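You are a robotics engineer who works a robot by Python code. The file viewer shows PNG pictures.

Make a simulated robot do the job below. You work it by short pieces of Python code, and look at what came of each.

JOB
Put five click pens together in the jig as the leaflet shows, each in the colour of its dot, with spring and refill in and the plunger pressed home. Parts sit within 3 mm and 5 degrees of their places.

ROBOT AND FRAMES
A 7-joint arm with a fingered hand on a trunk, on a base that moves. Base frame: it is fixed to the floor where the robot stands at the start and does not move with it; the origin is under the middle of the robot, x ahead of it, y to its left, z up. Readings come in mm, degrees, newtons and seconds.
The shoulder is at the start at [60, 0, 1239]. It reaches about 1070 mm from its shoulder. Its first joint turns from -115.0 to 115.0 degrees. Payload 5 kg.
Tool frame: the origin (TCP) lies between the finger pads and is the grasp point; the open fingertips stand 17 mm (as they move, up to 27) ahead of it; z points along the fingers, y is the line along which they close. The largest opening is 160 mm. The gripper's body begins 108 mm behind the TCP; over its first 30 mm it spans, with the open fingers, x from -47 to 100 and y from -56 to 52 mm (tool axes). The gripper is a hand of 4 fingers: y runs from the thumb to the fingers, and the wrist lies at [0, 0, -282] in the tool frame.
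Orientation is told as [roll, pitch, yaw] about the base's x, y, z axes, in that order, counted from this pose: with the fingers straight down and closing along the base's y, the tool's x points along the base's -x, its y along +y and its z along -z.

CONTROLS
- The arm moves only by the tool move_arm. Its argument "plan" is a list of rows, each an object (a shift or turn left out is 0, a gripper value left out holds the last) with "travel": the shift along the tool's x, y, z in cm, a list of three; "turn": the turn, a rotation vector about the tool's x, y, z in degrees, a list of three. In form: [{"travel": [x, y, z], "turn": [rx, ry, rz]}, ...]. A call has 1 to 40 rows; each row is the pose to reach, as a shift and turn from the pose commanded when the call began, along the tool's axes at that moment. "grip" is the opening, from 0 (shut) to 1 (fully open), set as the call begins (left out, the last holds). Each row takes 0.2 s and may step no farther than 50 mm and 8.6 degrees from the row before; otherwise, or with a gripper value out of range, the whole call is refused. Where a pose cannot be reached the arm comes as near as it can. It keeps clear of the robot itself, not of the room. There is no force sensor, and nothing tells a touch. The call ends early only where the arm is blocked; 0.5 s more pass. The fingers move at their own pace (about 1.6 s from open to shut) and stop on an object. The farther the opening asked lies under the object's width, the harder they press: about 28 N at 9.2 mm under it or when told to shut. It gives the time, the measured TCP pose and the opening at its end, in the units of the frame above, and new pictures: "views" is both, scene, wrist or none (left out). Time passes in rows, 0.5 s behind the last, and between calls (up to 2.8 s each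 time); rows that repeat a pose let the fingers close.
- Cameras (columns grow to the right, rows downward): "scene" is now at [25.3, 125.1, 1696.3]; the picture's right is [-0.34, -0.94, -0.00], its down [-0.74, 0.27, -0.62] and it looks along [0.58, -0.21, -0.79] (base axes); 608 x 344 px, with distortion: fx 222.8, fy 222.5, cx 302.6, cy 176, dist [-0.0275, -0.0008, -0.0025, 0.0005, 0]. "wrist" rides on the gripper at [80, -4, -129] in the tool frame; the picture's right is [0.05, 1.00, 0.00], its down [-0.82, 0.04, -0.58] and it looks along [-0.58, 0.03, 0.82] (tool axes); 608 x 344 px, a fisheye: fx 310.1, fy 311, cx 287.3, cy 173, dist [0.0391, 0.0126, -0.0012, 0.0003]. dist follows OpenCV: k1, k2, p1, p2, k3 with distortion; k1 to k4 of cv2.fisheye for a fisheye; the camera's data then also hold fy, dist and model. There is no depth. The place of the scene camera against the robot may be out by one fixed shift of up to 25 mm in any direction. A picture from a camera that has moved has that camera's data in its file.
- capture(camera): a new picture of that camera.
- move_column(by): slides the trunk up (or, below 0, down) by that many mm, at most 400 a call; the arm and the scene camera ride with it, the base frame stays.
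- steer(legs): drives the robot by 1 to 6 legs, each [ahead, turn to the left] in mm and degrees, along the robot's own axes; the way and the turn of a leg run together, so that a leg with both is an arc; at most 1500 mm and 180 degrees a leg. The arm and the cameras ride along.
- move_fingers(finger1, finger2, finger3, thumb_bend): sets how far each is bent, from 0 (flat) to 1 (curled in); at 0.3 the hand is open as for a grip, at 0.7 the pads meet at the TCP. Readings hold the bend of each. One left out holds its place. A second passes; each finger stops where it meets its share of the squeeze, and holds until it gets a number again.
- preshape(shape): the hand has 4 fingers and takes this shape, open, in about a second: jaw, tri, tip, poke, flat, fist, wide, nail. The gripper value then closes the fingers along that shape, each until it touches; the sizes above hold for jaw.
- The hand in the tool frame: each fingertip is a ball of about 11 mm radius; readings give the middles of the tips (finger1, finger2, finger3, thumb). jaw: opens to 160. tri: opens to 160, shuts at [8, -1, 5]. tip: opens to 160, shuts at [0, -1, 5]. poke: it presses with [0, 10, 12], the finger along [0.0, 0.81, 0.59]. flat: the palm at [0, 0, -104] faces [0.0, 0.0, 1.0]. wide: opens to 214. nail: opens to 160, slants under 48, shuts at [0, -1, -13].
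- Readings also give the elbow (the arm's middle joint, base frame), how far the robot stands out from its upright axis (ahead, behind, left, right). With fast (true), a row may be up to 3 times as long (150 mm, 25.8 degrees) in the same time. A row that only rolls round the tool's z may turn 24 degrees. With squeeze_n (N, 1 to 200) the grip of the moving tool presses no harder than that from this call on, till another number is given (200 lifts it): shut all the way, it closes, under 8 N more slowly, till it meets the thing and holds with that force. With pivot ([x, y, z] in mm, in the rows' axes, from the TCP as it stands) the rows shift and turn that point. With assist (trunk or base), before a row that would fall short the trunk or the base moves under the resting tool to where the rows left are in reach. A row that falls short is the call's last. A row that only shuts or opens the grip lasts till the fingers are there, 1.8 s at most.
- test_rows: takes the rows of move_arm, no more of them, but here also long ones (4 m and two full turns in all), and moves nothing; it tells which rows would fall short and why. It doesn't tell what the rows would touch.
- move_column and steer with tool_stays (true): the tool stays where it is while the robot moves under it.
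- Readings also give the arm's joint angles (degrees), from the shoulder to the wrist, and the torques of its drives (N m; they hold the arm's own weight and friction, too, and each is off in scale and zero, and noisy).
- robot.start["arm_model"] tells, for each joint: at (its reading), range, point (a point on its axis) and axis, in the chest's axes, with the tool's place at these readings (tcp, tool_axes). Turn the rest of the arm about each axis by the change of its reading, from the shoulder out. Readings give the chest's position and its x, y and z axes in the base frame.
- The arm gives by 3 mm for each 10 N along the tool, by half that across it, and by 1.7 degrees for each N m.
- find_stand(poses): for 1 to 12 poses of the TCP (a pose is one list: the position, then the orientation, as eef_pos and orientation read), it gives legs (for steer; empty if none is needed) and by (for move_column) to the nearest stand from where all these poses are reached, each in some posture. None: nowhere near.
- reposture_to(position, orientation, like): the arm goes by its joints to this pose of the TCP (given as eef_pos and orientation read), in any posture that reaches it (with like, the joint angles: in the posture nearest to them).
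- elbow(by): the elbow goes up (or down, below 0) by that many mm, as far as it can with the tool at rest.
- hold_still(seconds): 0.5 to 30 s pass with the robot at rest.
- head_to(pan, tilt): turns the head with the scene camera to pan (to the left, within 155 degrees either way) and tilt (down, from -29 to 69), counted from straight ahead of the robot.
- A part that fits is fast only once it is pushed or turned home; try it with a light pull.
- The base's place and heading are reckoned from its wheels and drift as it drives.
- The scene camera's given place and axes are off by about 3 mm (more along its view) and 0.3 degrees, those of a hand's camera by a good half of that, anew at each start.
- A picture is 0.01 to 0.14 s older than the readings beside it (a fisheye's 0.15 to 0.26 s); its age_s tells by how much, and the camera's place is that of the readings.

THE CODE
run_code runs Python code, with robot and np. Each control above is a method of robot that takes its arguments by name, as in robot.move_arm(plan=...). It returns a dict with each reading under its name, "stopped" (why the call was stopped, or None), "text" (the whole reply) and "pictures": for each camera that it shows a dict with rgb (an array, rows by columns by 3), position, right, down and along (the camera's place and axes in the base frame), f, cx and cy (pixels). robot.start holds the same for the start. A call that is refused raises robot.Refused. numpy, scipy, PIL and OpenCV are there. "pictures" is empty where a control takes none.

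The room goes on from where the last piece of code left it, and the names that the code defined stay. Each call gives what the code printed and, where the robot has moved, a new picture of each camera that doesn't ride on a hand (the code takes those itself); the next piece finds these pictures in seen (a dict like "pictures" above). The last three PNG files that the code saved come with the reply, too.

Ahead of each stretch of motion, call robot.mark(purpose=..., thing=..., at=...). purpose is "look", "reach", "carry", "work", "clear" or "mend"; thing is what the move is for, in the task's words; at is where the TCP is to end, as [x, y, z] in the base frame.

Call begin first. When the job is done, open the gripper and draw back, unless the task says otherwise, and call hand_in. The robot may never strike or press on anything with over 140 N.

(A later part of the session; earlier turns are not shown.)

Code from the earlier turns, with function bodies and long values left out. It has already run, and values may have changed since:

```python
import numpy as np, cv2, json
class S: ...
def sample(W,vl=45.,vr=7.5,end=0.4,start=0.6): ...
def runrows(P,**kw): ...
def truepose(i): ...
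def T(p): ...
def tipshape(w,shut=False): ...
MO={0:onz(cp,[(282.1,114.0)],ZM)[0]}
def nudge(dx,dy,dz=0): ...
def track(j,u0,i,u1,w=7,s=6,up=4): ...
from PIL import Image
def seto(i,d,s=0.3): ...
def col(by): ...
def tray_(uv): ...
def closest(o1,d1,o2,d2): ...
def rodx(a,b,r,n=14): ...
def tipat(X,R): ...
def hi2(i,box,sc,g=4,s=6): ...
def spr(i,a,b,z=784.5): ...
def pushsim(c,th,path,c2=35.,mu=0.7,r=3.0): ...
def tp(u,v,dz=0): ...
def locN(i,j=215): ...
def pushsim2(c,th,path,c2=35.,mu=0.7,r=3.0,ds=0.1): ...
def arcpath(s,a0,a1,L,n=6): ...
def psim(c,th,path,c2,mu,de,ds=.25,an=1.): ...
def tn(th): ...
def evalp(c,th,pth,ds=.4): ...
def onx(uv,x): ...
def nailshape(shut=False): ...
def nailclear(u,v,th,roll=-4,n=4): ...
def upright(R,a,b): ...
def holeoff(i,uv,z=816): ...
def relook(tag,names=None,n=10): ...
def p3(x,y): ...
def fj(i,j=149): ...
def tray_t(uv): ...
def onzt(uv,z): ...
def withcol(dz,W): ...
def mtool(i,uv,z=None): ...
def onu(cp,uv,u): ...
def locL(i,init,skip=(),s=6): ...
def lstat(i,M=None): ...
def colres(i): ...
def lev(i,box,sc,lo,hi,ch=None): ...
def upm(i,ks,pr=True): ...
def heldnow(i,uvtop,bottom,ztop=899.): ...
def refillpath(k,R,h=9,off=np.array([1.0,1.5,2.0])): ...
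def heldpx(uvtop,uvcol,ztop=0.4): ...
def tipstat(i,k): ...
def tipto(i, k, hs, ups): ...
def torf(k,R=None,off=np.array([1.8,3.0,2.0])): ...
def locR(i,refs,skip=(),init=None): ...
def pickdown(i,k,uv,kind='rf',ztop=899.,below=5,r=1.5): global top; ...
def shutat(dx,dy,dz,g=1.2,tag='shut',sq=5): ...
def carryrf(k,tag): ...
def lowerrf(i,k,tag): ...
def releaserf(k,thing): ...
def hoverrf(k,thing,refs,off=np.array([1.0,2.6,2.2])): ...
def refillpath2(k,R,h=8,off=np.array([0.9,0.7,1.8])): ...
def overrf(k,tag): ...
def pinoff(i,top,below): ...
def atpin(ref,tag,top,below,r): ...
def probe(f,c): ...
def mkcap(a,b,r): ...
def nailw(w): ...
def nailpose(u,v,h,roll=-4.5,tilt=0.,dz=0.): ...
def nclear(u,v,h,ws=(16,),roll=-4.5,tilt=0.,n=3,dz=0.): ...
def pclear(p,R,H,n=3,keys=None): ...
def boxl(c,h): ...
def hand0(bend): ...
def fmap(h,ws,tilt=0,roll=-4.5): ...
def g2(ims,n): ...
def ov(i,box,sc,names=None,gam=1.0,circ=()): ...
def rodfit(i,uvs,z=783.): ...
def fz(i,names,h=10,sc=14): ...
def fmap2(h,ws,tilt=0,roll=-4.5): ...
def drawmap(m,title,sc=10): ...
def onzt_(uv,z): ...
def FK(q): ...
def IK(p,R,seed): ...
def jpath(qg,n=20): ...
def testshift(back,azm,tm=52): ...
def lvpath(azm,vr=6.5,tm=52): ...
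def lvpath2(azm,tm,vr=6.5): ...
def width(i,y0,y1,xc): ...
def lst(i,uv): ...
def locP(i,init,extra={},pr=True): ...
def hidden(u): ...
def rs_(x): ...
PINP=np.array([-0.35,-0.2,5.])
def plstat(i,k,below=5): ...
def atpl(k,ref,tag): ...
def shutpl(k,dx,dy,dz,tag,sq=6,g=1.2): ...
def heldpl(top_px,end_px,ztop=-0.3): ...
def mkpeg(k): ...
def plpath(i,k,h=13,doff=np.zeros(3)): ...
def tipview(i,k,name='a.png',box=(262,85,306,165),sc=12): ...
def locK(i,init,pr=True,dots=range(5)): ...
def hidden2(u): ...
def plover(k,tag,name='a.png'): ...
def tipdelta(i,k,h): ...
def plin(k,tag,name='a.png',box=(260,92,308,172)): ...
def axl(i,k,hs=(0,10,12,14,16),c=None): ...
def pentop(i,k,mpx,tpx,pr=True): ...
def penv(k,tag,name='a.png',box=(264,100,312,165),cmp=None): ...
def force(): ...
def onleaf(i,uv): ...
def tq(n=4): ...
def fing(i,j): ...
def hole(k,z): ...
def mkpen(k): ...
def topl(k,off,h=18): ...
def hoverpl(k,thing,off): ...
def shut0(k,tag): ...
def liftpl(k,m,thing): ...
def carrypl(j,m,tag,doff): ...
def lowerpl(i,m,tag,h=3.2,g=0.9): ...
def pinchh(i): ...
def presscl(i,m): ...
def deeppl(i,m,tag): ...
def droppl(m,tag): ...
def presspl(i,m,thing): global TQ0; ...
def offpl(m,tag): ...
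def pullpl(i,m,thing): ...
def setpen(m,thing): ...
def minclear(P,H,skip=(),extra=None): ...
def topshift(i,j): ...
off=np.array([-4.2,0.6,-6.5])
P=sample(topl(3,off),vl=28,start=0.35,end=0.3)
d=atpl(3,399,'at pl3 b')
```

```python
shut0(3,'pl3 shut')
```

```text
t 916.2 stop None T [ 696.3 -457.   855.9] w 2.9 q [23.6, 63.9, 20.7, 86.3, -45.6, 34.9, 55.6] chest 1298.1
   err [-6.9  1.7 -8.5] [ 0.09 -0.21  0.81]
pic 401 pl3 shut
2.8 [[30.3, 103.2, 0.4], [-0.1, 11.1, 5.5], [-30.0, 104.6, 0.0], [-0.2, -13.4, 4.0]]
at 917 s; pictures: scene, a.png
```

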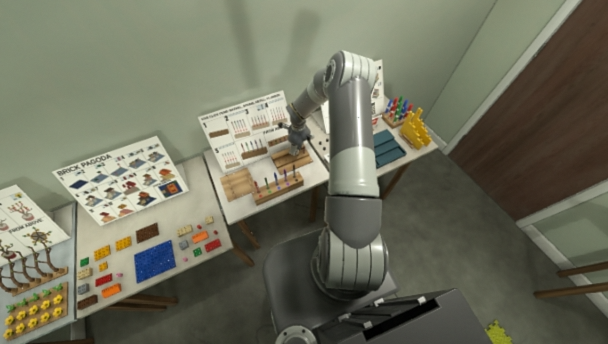

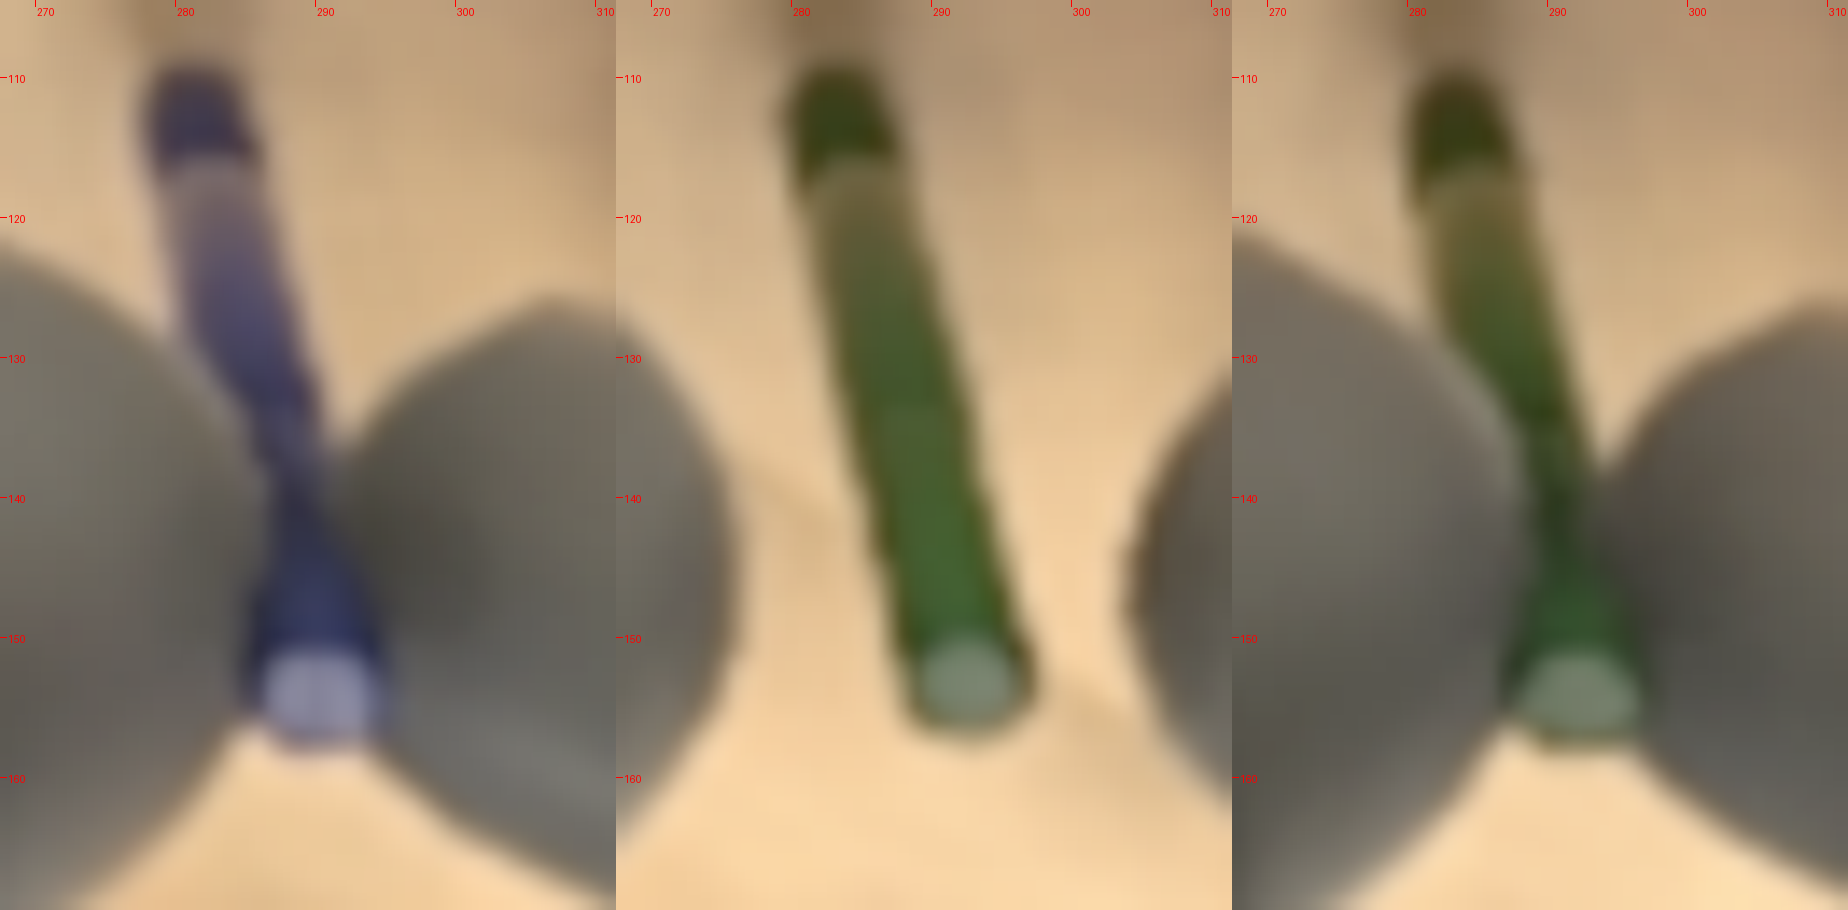

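```python
j=liftpl(3,1,'green plunger')
u=np.array([292.2,154.3]);print(track(j-1,u,j,u,w=5,s=4,up=8))
```

```text
t 918.0 stop None T [ 696.8 -457.7  891.7] w 3.0 q [23.7, 64.0, 20.8, 86.3, -45.8, 35.0, 55.7] chest 1334.4
   err [-6.3  1.1 -8.7] [ 0.09 -0.21  0.81]
pic 402 pl3 lifted
loc 402 [ 2.95  0.79  1.71 -0.02  0.01  0.01] sd [0.22 0.25 0.45] res {'rf2b': [-0.1, -0.1], 'rf3b': [0.2, 0.2], 'rf4b': [0.1, -0.2], 'rscrewL': [0.2, 0.1], 'rscrewR': [-0.7, 0.2]}
3.0 [[30.5, 98.0, 4.6], [-0.1, 11.1, 5.5], [-30.0, 104.6, 0.0], [-0.2, -13.4, 4.0]]
(array([292.07, 154.43]), np.float32(0.98881906))
at 919 s; pictures: scene, a.png
```

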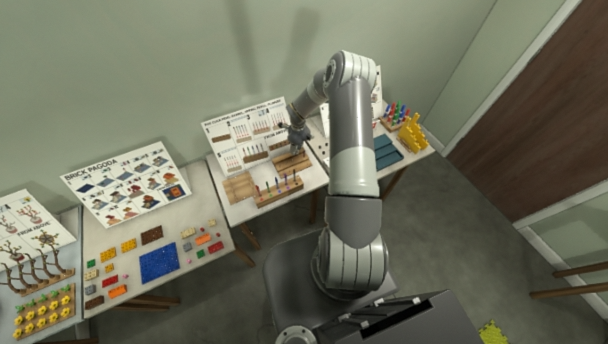

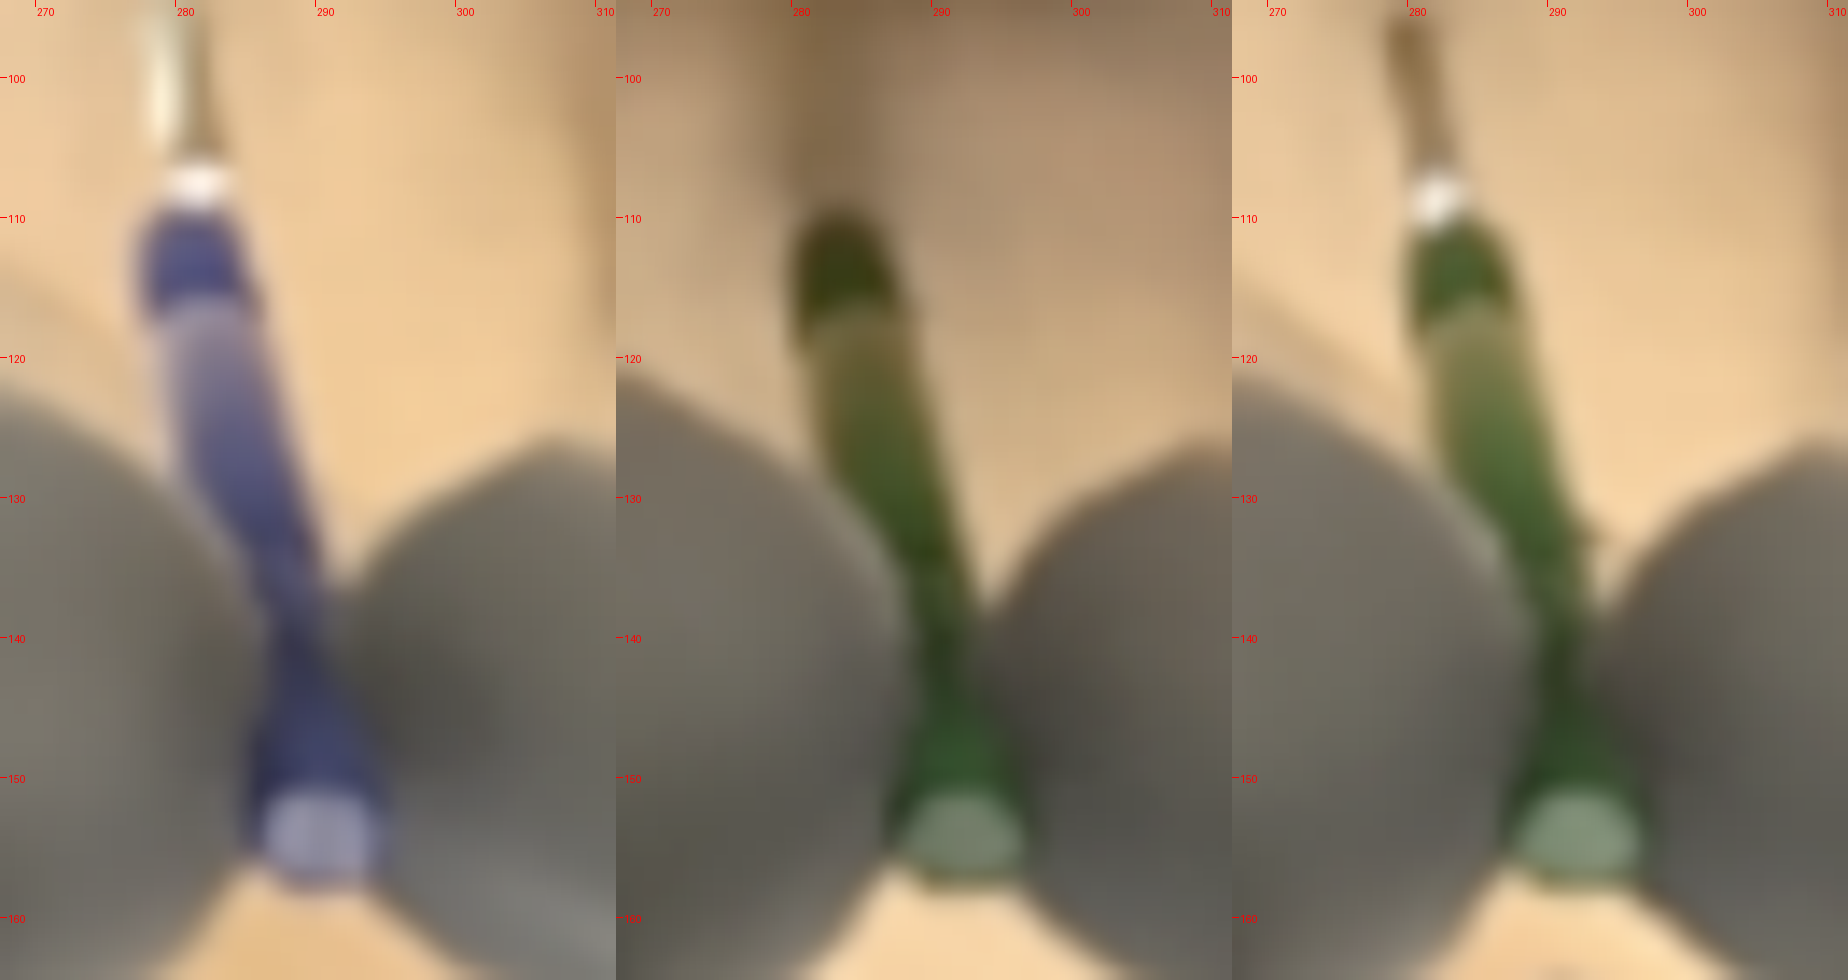

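```python
RTOP,TIP=heldpl((292.1,154.4),(283.4,113.1),0.1);print(RTOP,TIP,T(MO[1]))
pt,Rt=truepose(402);S.off=pt-S.p;print(S.off)
doff=np.array([-5.4,0.2,-6.5])-S.off;doff[2]=-0.8;print(doff)
P=sample(plpath(402,1,doff=doff),vl=24,start=0.45,end=0.25)
assert minclear(P,tipshape(5,True),extra=rodx(RTOP,TIP,2.7))>6
M1=MO[1].copy()
i=carrypl(402,1,'pl over green',doff)
```

```text
[-1.33  0.89  0.1 ] [-4.47 -4.01 56.5 ] [ 566.65 -237.75  927.8 ]
[-3.43  1.58 -6.29]
[-1.97 -1.38 -0.8 ]
lean [0.49 0.87]
q range [  1.  38.  18.  88. -46.  26.  56.] [ 24.  62.  22. 120. -44.  36.  90.] max step [2.8 3.  0.8 3.1 0.3 1.2 3.6]
15 rows; nearest: [(9.9, 'bar1', 'part', 14), (12.3, 'ppeg3', 'part', 0), (19.1, 'pen2', 'part', 11), (25.3, 'bar2', 'part', 11)]
every row is in reach
t 922.0 stop None T [ 564.1 -237.3  997.1] w 3.0 q [1.5, 37.8, 18.0, 120.9, -45.1, 25.4, 89.8] chest 1334.3
   err [-8.3 -1.4 -7.6] [-0.02 -0.03  0.78]
pic 403 pl over green
3.0 [[30.5, 98.0, 4.6], [-0.1, 11.1, 5.5], [-30.0, 104.6, 0.0], [-0.2, -13.4, 4.0]]
loc 403 [ 1.64  1.67  2.22 -0.06 -0.   -0.01] sd [0.43 0.39 0.57] res {'jscrewR': [0.1, 0.2], 'jscrewL': [0.1, -0.1], 'rscrewL': [0.5, -0.0], 'rf0b': [-0.2, -0.2], 'rf1b': [-0.2, 0.0], 'rf2b': [-0.1, -0.1], 'rf3b': [0.2, 0.3], 'rf4b': [-0.0, -0.0], 'd1': [-0.1, 0.0], 'd2': [0.0, -0.0]}
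mouth 1 [ 566.7 -237.8  927.8] -> [ 566.7 -237.8  927.8]
tip above mouth 14.0 shift T [2.05 0.41] lean deg [-0.17  0.  ]
at 923 s; pictures: scene, a.png, b.png
```

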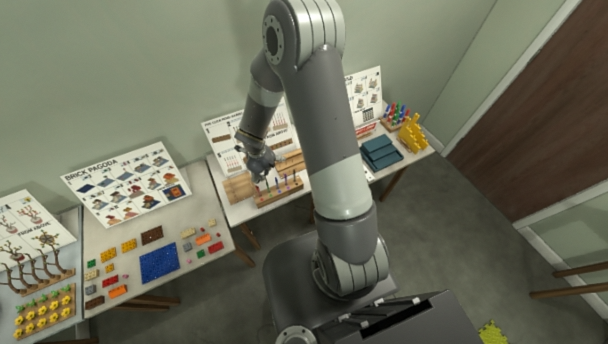

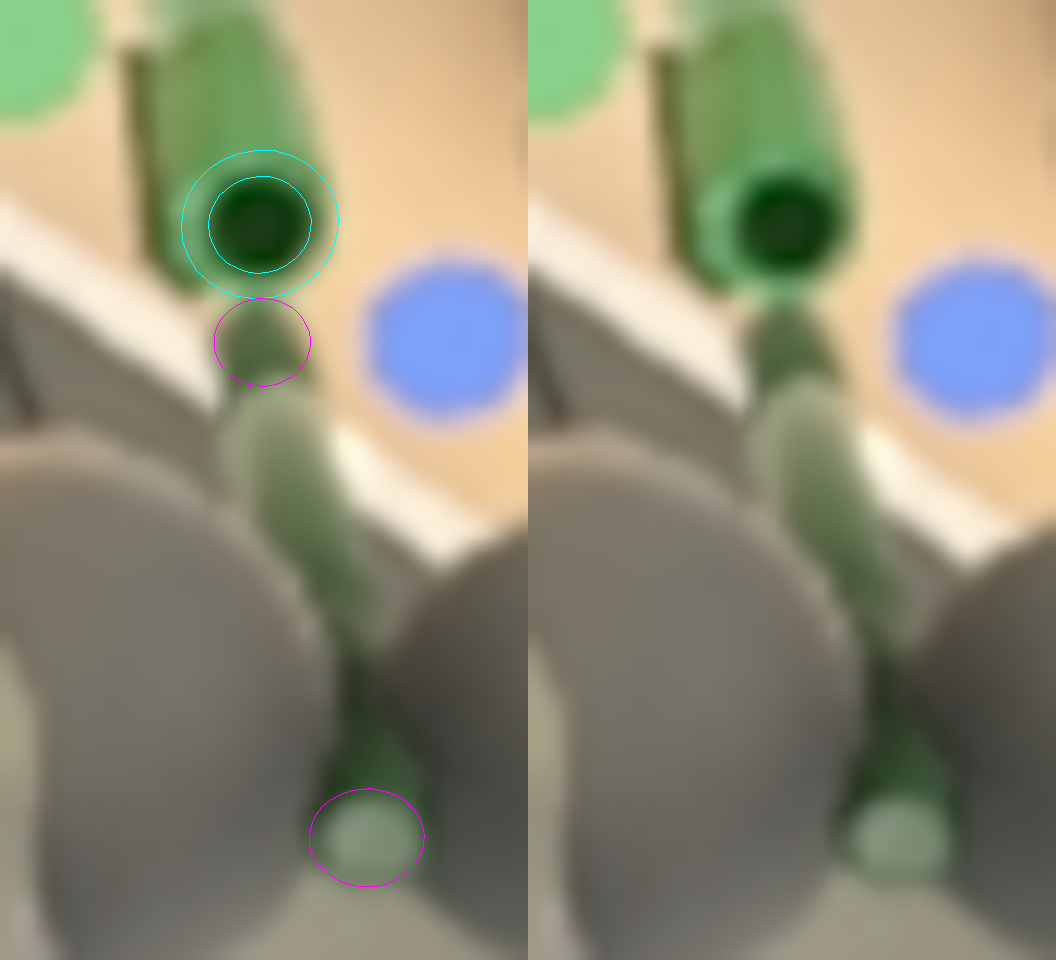

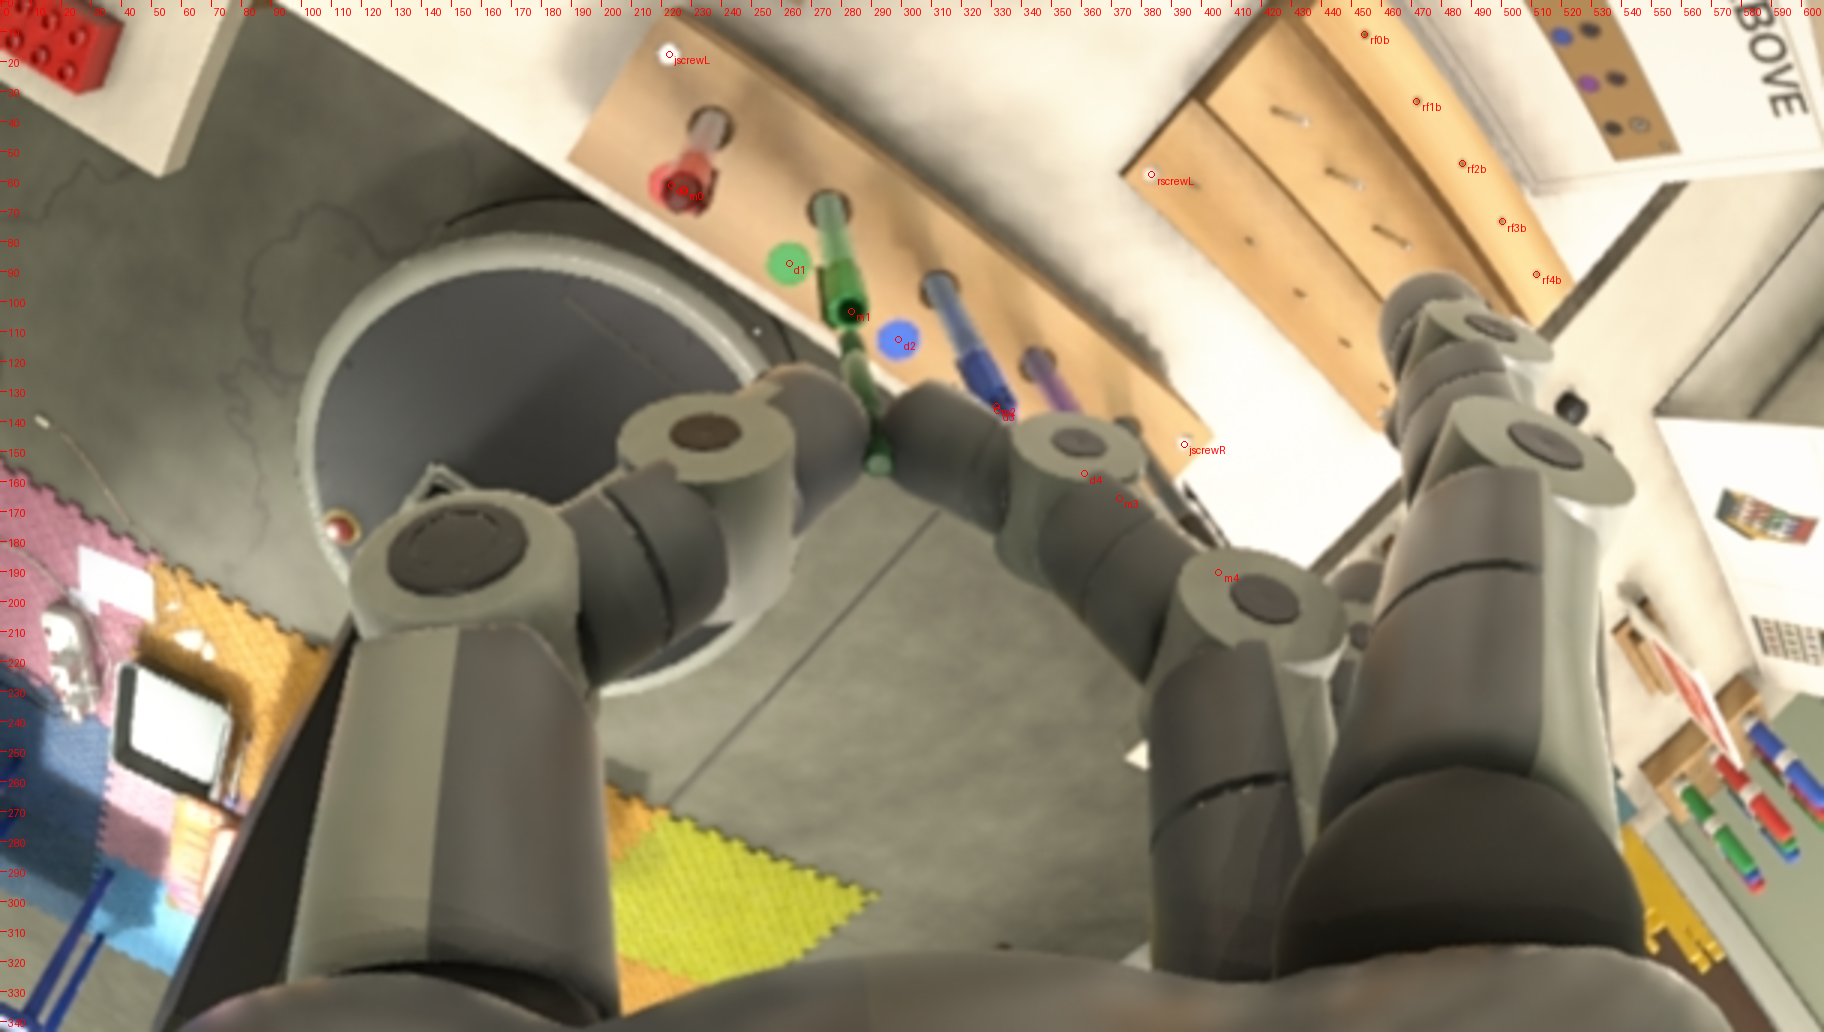

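```python
i=lowerpl(403,1,'pl over green b',h=3.6)
```

```text
t 923.4 stop None T [ 565.3 -235.8  988.5] w 3.0 q [0.6, 39.2, 17.0, 120.1, -45.4, 24.5, 90.7] chest 1334.3
   err [-9.1 -0.4 -5.8] [0.19 0.04 0.59]
pic 404 pl over green b
loc 404 [ 0.83  0.67  2.18 -0.06 -0.09  0.07] sd [0.43 0.38 0.56] res {'jscrewR': [-0.4, -0.1], 'jscrewL': [0.1, -0.0], 'rscrewL': [0.5, 0.2], 'rf0b': [-0.1, -0.2], 'rf1b': [-0.2, -0.2], 'rf2b': [-0.0, -0.0], 'rf3b': [0.1, 0.3], 'rf4b': [0.3, -0.1], 'd1': [-0.1, 0.0], 'd2': [0.0, 0.0]}
tip above mouth 4.2 shift T [ 0.13 -0.66] lean deg [-0.06  0.11]
mouth px [283.83 111.22] tip px [283.4 113.1] 3.0
at 924 s; pictures: scene, a.png
```

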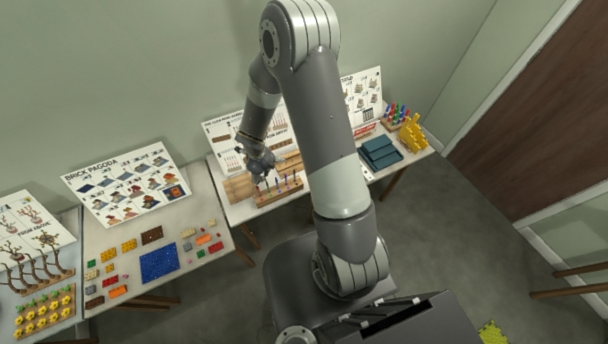

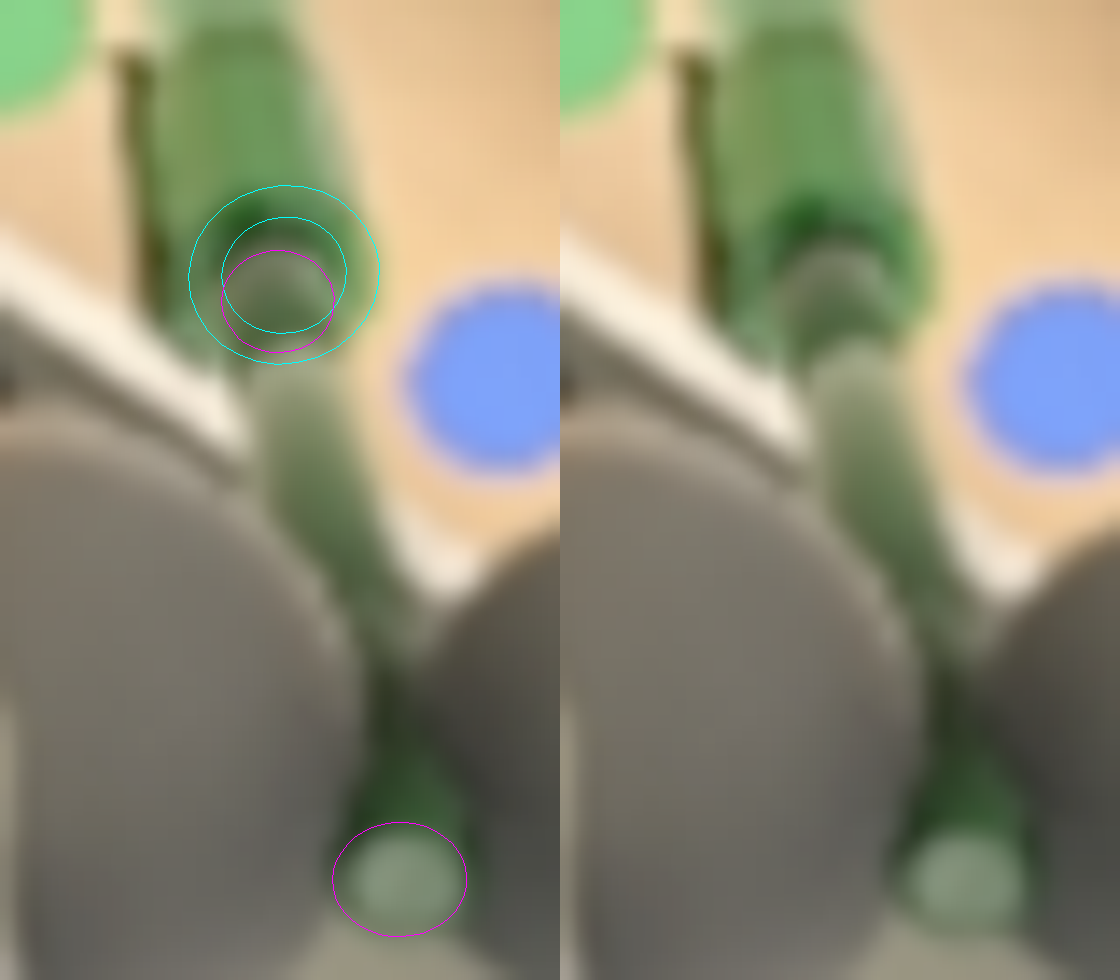

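```python
col(-9);S.last=robot.hold_still(seconds=0.5)
i=plin(1,'pl in green a');presscl(i,1);print(topshift(i,i-1))
```

```text
t 924.8 stop None T [ 566.1 -236.4  977.7] w 3.0 q [0.5, 39.2, 17.0, 120.2, -45.3, 24.5, 90.7] chest 1326.1
   err [-8.2 -0.9 -7.6] [0.12 0.11 0.79]
pic 405 pl in green a
top above mouth 51.9 n 9 [ 1.8   1.6   1.63 -0.04 -0.04  0.04]
tip above mouth -4.8 shift T [-0.26 -0.81] lean deg [-0.16  0.05]
3.0 [-0.1, 11.1, 5.5] [-0.2, -13.4, 4.0] [0.94, -20.88, 2.1, -5.68, -0.11, -0.27, 0.07]
room at press [(15.7, 'pen0', 'thtip'), (16.7, 'pen2', 'f2mid'), (19.7, 'bar0', 'thtip')] [(13.6, 'pen0', 'thtip'), (14.9, 'pen2', 'f2tip'), (16.2, 'bar0', 'thtip')]
(array([0., 0.]), 1.0)
at 925 s; pictures: scene, a.png
```

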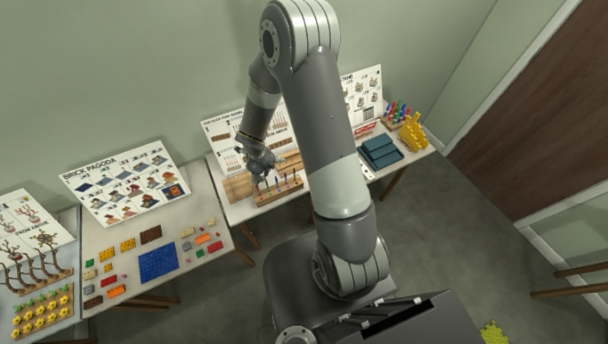

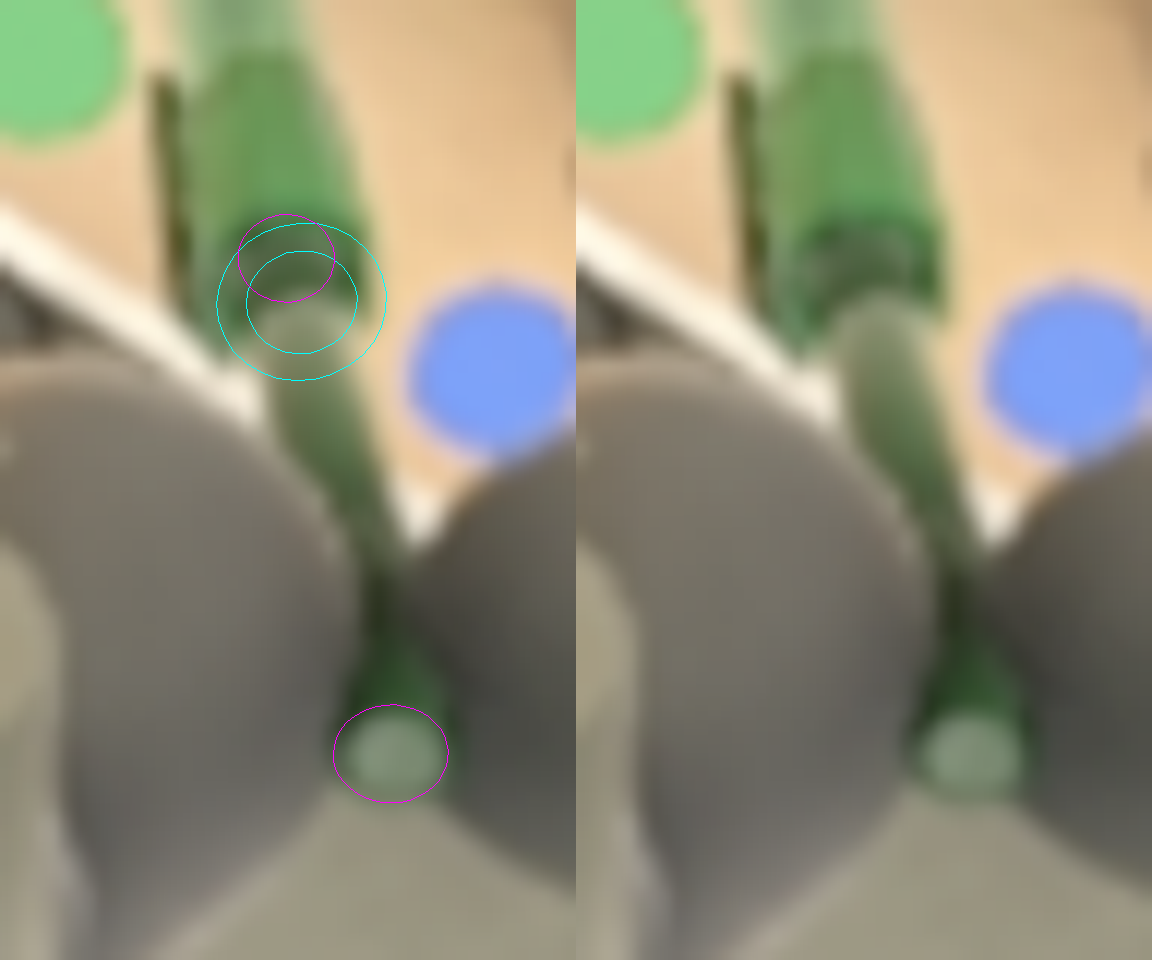

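```python
i=deeppl(405,1,'pl in green b');sh=topshift(i,405);print(sh)
Image.open('a.png').save('b.png')
if np.abs(sh[0]).max()<1.5: i=droppl(1,'pl green released')
```

```text
t 926.4 stop None T [ 566.4 -236.3  951.8] w 3.0 q [0.5, 39.2, 17.0, 120.2, -45.4, 24.4, 90.7] chest 1301.3
   err [-8.  -0.7 -8.5] [ 0.12 -0.03  0.69]
pic 406 pl in green b
top above mouth 26.4 n 9 [ 0.9   0.52 -0.   -0.03  0.01  0.04]
tip above mouth -30.3 shift T [-0.09 -0.53] lean deg [-0.15 -0.01]
3.0 [-0.1, 11.1, 5.5] [-0.2, -13.4, 4.0] [-0.25, -21.57, 1.93, -6.02, -0.22, -0.04, 0.09]
(array([0.  , 0.12]), 0.99)
t 928.2 stop None T [ 566.4 -236.2  951.7] w 11.8 q [0.5, 39.2, 16.9, 120.2, -45.4, 24.4, 90.7] chest 1301.2
   err [-8.  -0.6 -8.6] [ 0.12 -0.03  0.69]
pic 407 pl green released
10.5 pinch 21.6
[array([287.9, 133. ]), array([289.5, 140.8])]
at 929 s; pictures: scene, b.png, a.png
```

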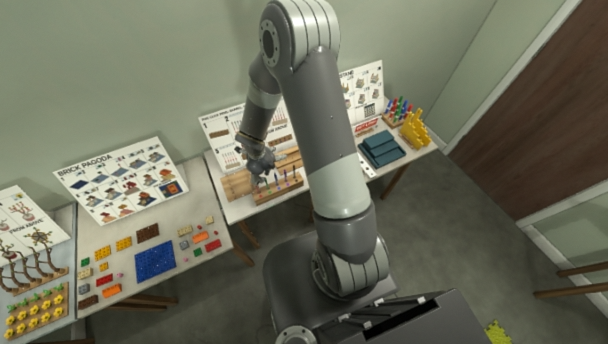

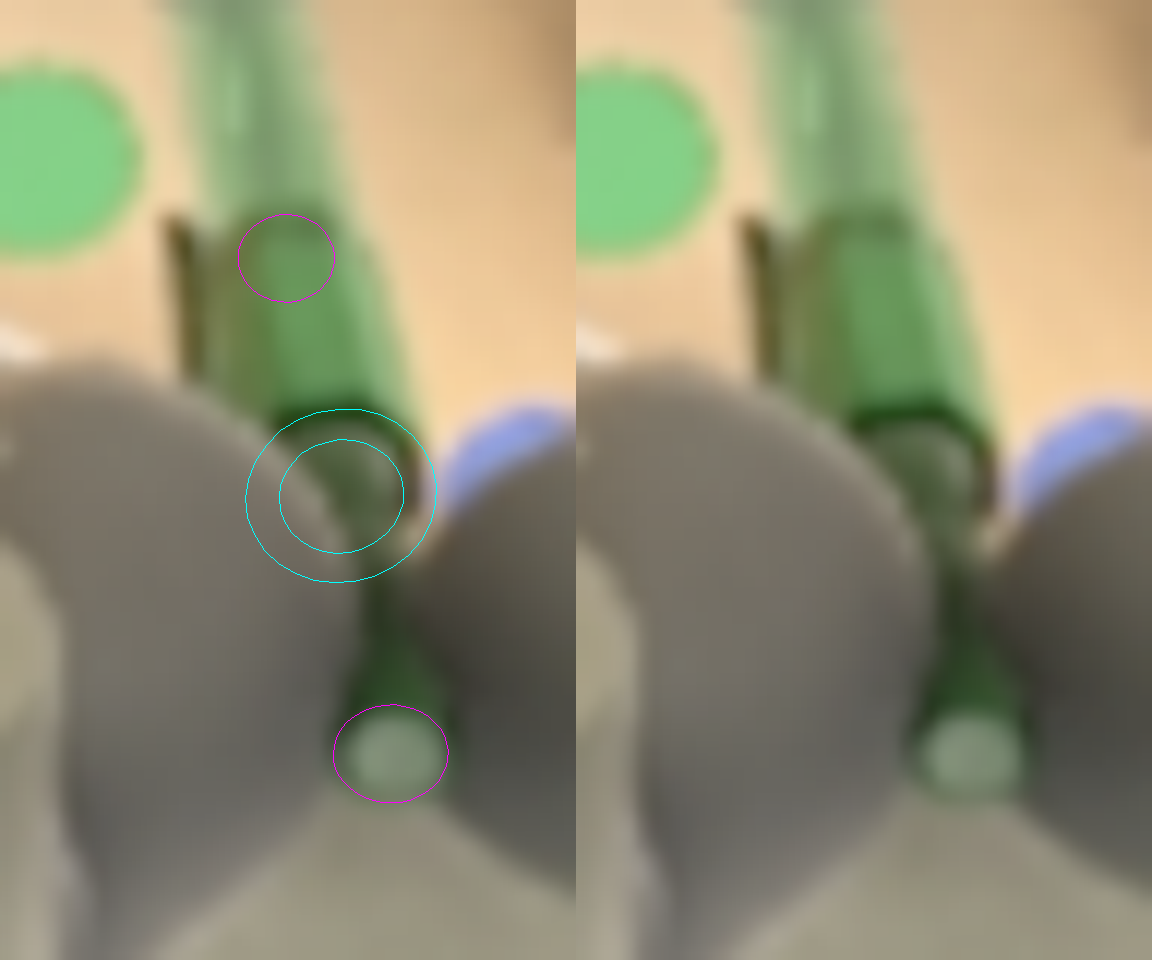

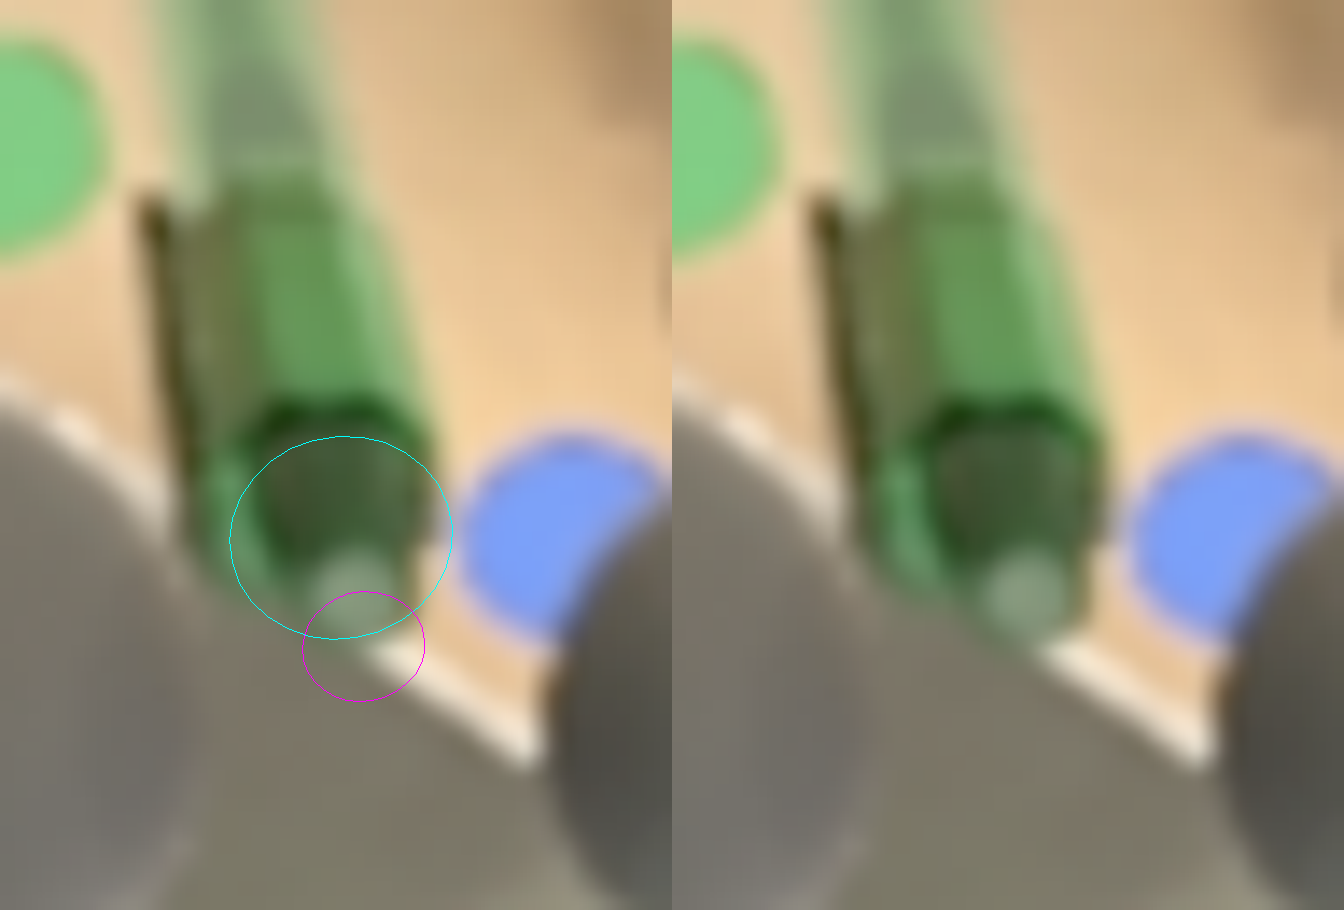

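```python
M,X,h=pentop(407,1,(286.8,130.0),(288.9,137.2))
pt,Rt=truepose(407);d=Rt.T@((X-(pt+Rt@PINP))*[1,1,0]);assert abs(d[0])<1.6 and abs(d[1])<2
i=presspl(407,1,'green plunger');Image.open('a.png').save('b.png')
i=offpl(1,'green pen after press')
```

```text
mouth [ 567.9 -236.1  927.8] top over mouth 9.6 res [-0.65  0.13] pinch over top 12.0 shift tool [0.04 0.18 0.02]
t 929.6 stop None T [ 566.4 -236.1  951.7] w 0.2 q [0.5, 39.2, 16.9, 120.2, -45.4, 24.4, 90.7] chest 1301.2
   err [-8.  -0.5 -8.6] [ 0.12 -0.03  0.69]
t 930.6 stop None T [ 568.  -235.3  941.5] w 0.2 q [0.9, 38.3, 17.5, 120.3, -45.1, 25.0, 90.3] chest 1282.6
   err [-6.5  0.6 -0.7] [ 0.26 -0.46  0.88]
torque [  0.39 -13.64   1.8   -3.17  -0.01   0.06   0.02] sd [0.02 0.07 0.34 0.16 0.06 0.06 0.06]
F~ 16.4
pic 408 green plunger pressed
pinch over mouth 11.1 n 9 w 0.2 [0.8, 7.1, 6.1] [-0.2, -8.1, 3.0] [0.41, -13.57, 2.13, -3.01, 0.06, 0.12, -0.04] mouth px [290.  144.2]
t 932.6 stop None T [ 566.3 -235.5  954.1] w 0.2 q [0.5, 39.2, 17.1, 120.2, -45.5, 24.5, 90.9] chest 1303.2
   err [-8.2  0.  -8.1] [0.05 0.18 0.79]
t 933.5 stop None T [ 566.3 -235.6  954.5] w 13.0 q [0.5, 39.2, 17.1, 120.2, -45.6, 24.5, 90.9] chest 1303.3
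   err [-8.2 -0.1 -7.7] [0.19 0.04 0.79]
pic 409 green pen after press
13.4 pinch 22.8
[array([288.4, 128.4]), array([290.2, 136.9])]
at 934 s; pictures: scene, b.png, a.png
```

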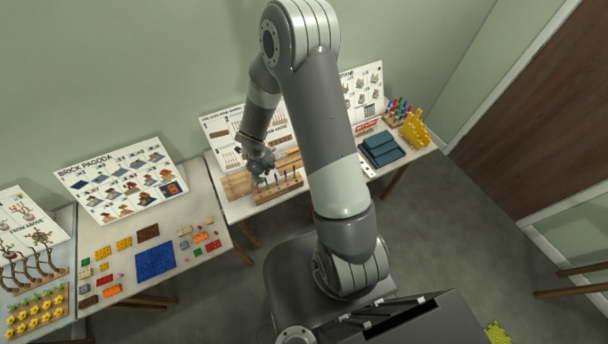

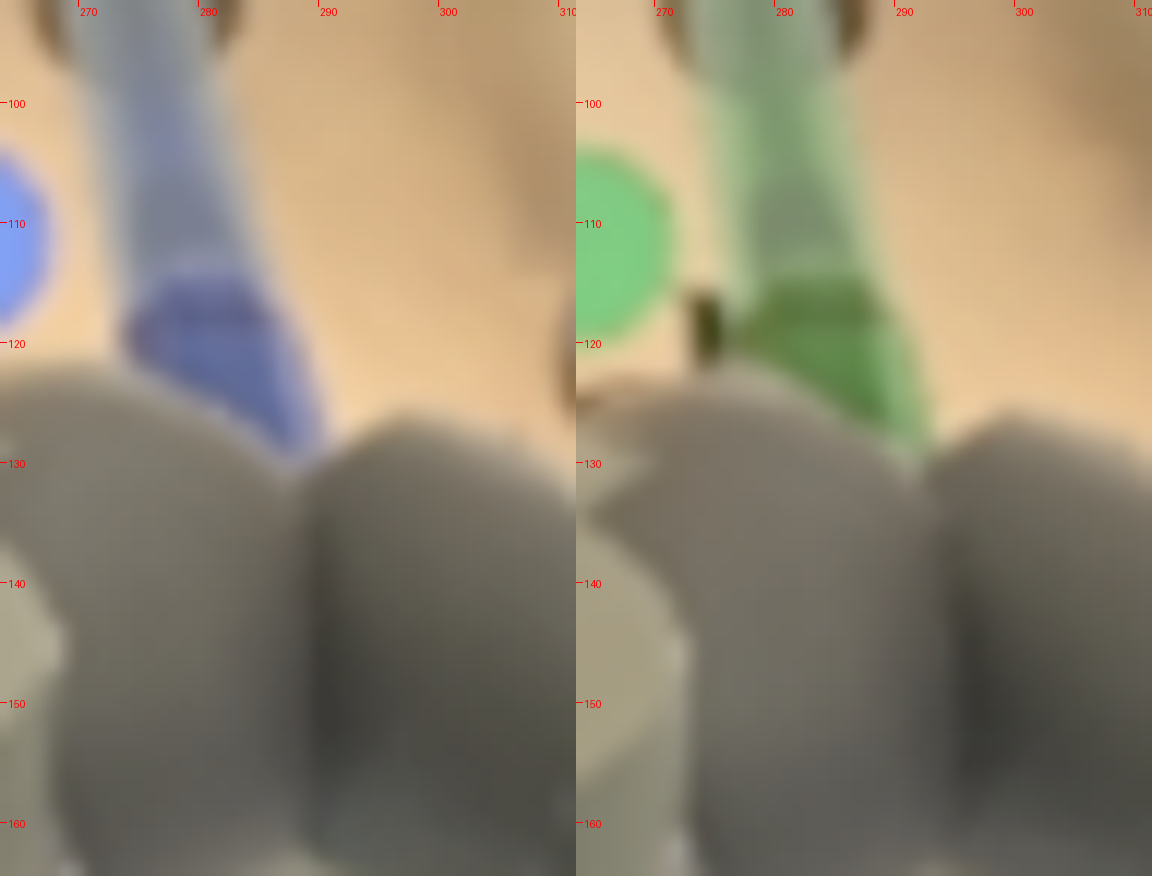

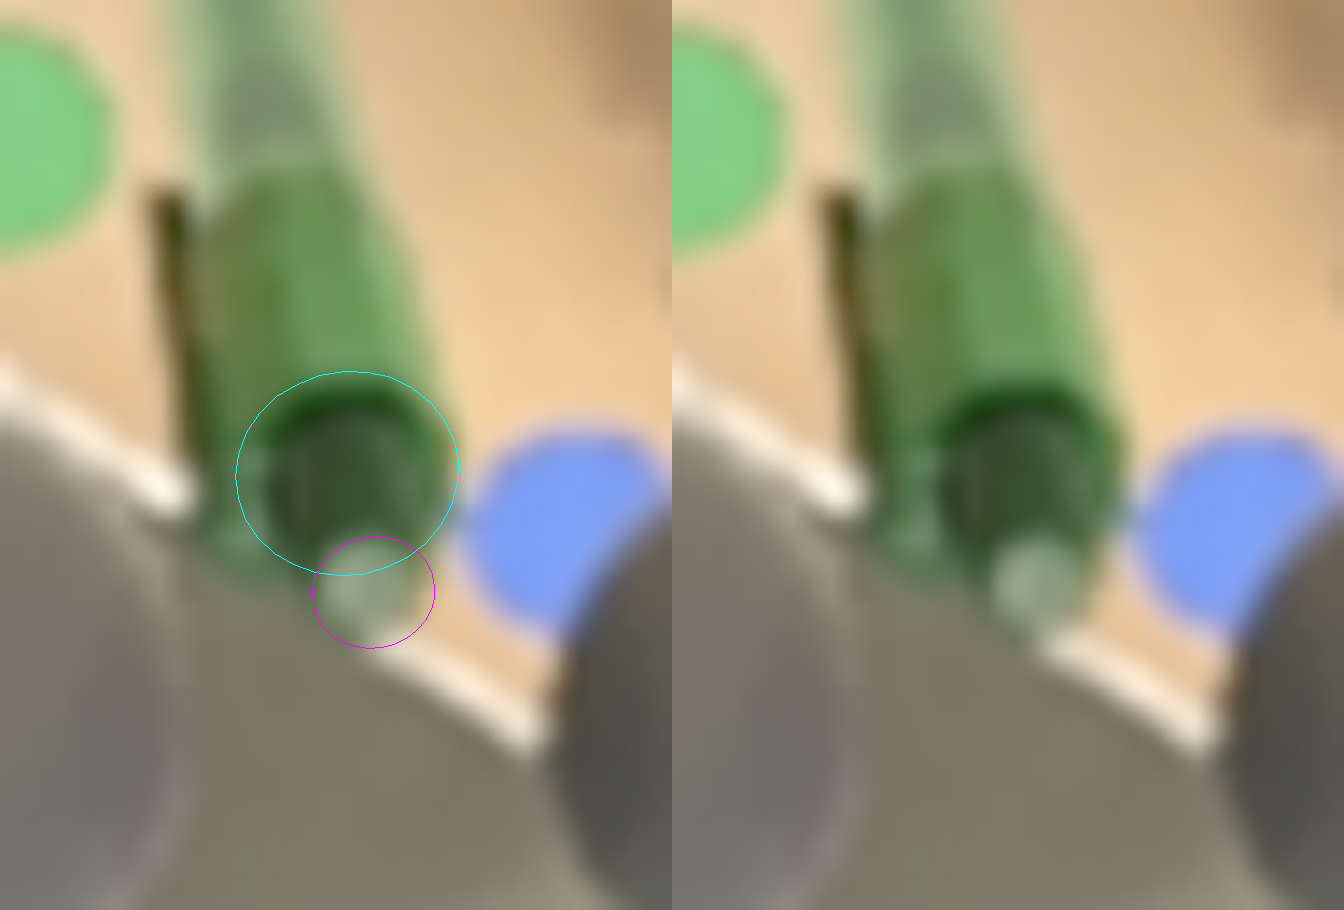

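```python
M,X,h=pentop(409,1,(287.9,128.9),(289.5,136.3))
i=pullpl(409,1,'green pen')
```

```text
mouth [ 567.9 -236.2  927.8] top over mouth 9.9 res [-0.04  0.01] pinch over top 12.9 shift tool [0.24 0.93 0.09]
t 935.1 stop None T [ 565.6 -235.6  942. ] w 13.4 q [0.7, 39.1, 17.2, 120.3, -45.6, 24.6, 90.9] chest 1290.0
   err [-8.9 -0.2 -7.4] [0.19 0.04 0.79]
t 936.4 stop None T [ 565.6 -235.7  941.8] w 3.5 q [0.7, 39.1, 17.2, 120.2, -45.6, 24.6, 90.9] chest 1290.0
   err [-8.8 -0.3 -7.6] [0.19 0.04 0.79]
pic 410 green pen pinched
pinch over mouth 10.7 n 9 w 3.5 [0.1, 10.8, 5.5] [0.4, -12.8, 3.7] [1.13, -21.6, 2.46, -6.0, -0.01, -0.23, 0.09] mouth px [289.9 141. ]
t 937.7 stop None T [ 565.9 -235.8  949. ] w 3.5 q [0.5, 39.2, 16.9, 120.2, -45.4, 24.4, 90.8] chest 1297.6
   err [-8.5 -0.3 -8.4] [0.19 0.04 0.89]
pic 411 green pen pulled
pinch over mouth 18.7 n 9 w 3.5 [0.1, 10.8, 5.5] [0.4, -12.8, 3.7] [0.28, -21.25, 2.75, -6.3, -0.26, -0.16, 0.09] mouth px [288.6 134.7]
at 938 s; pictures: scene, b.png, a.png
```

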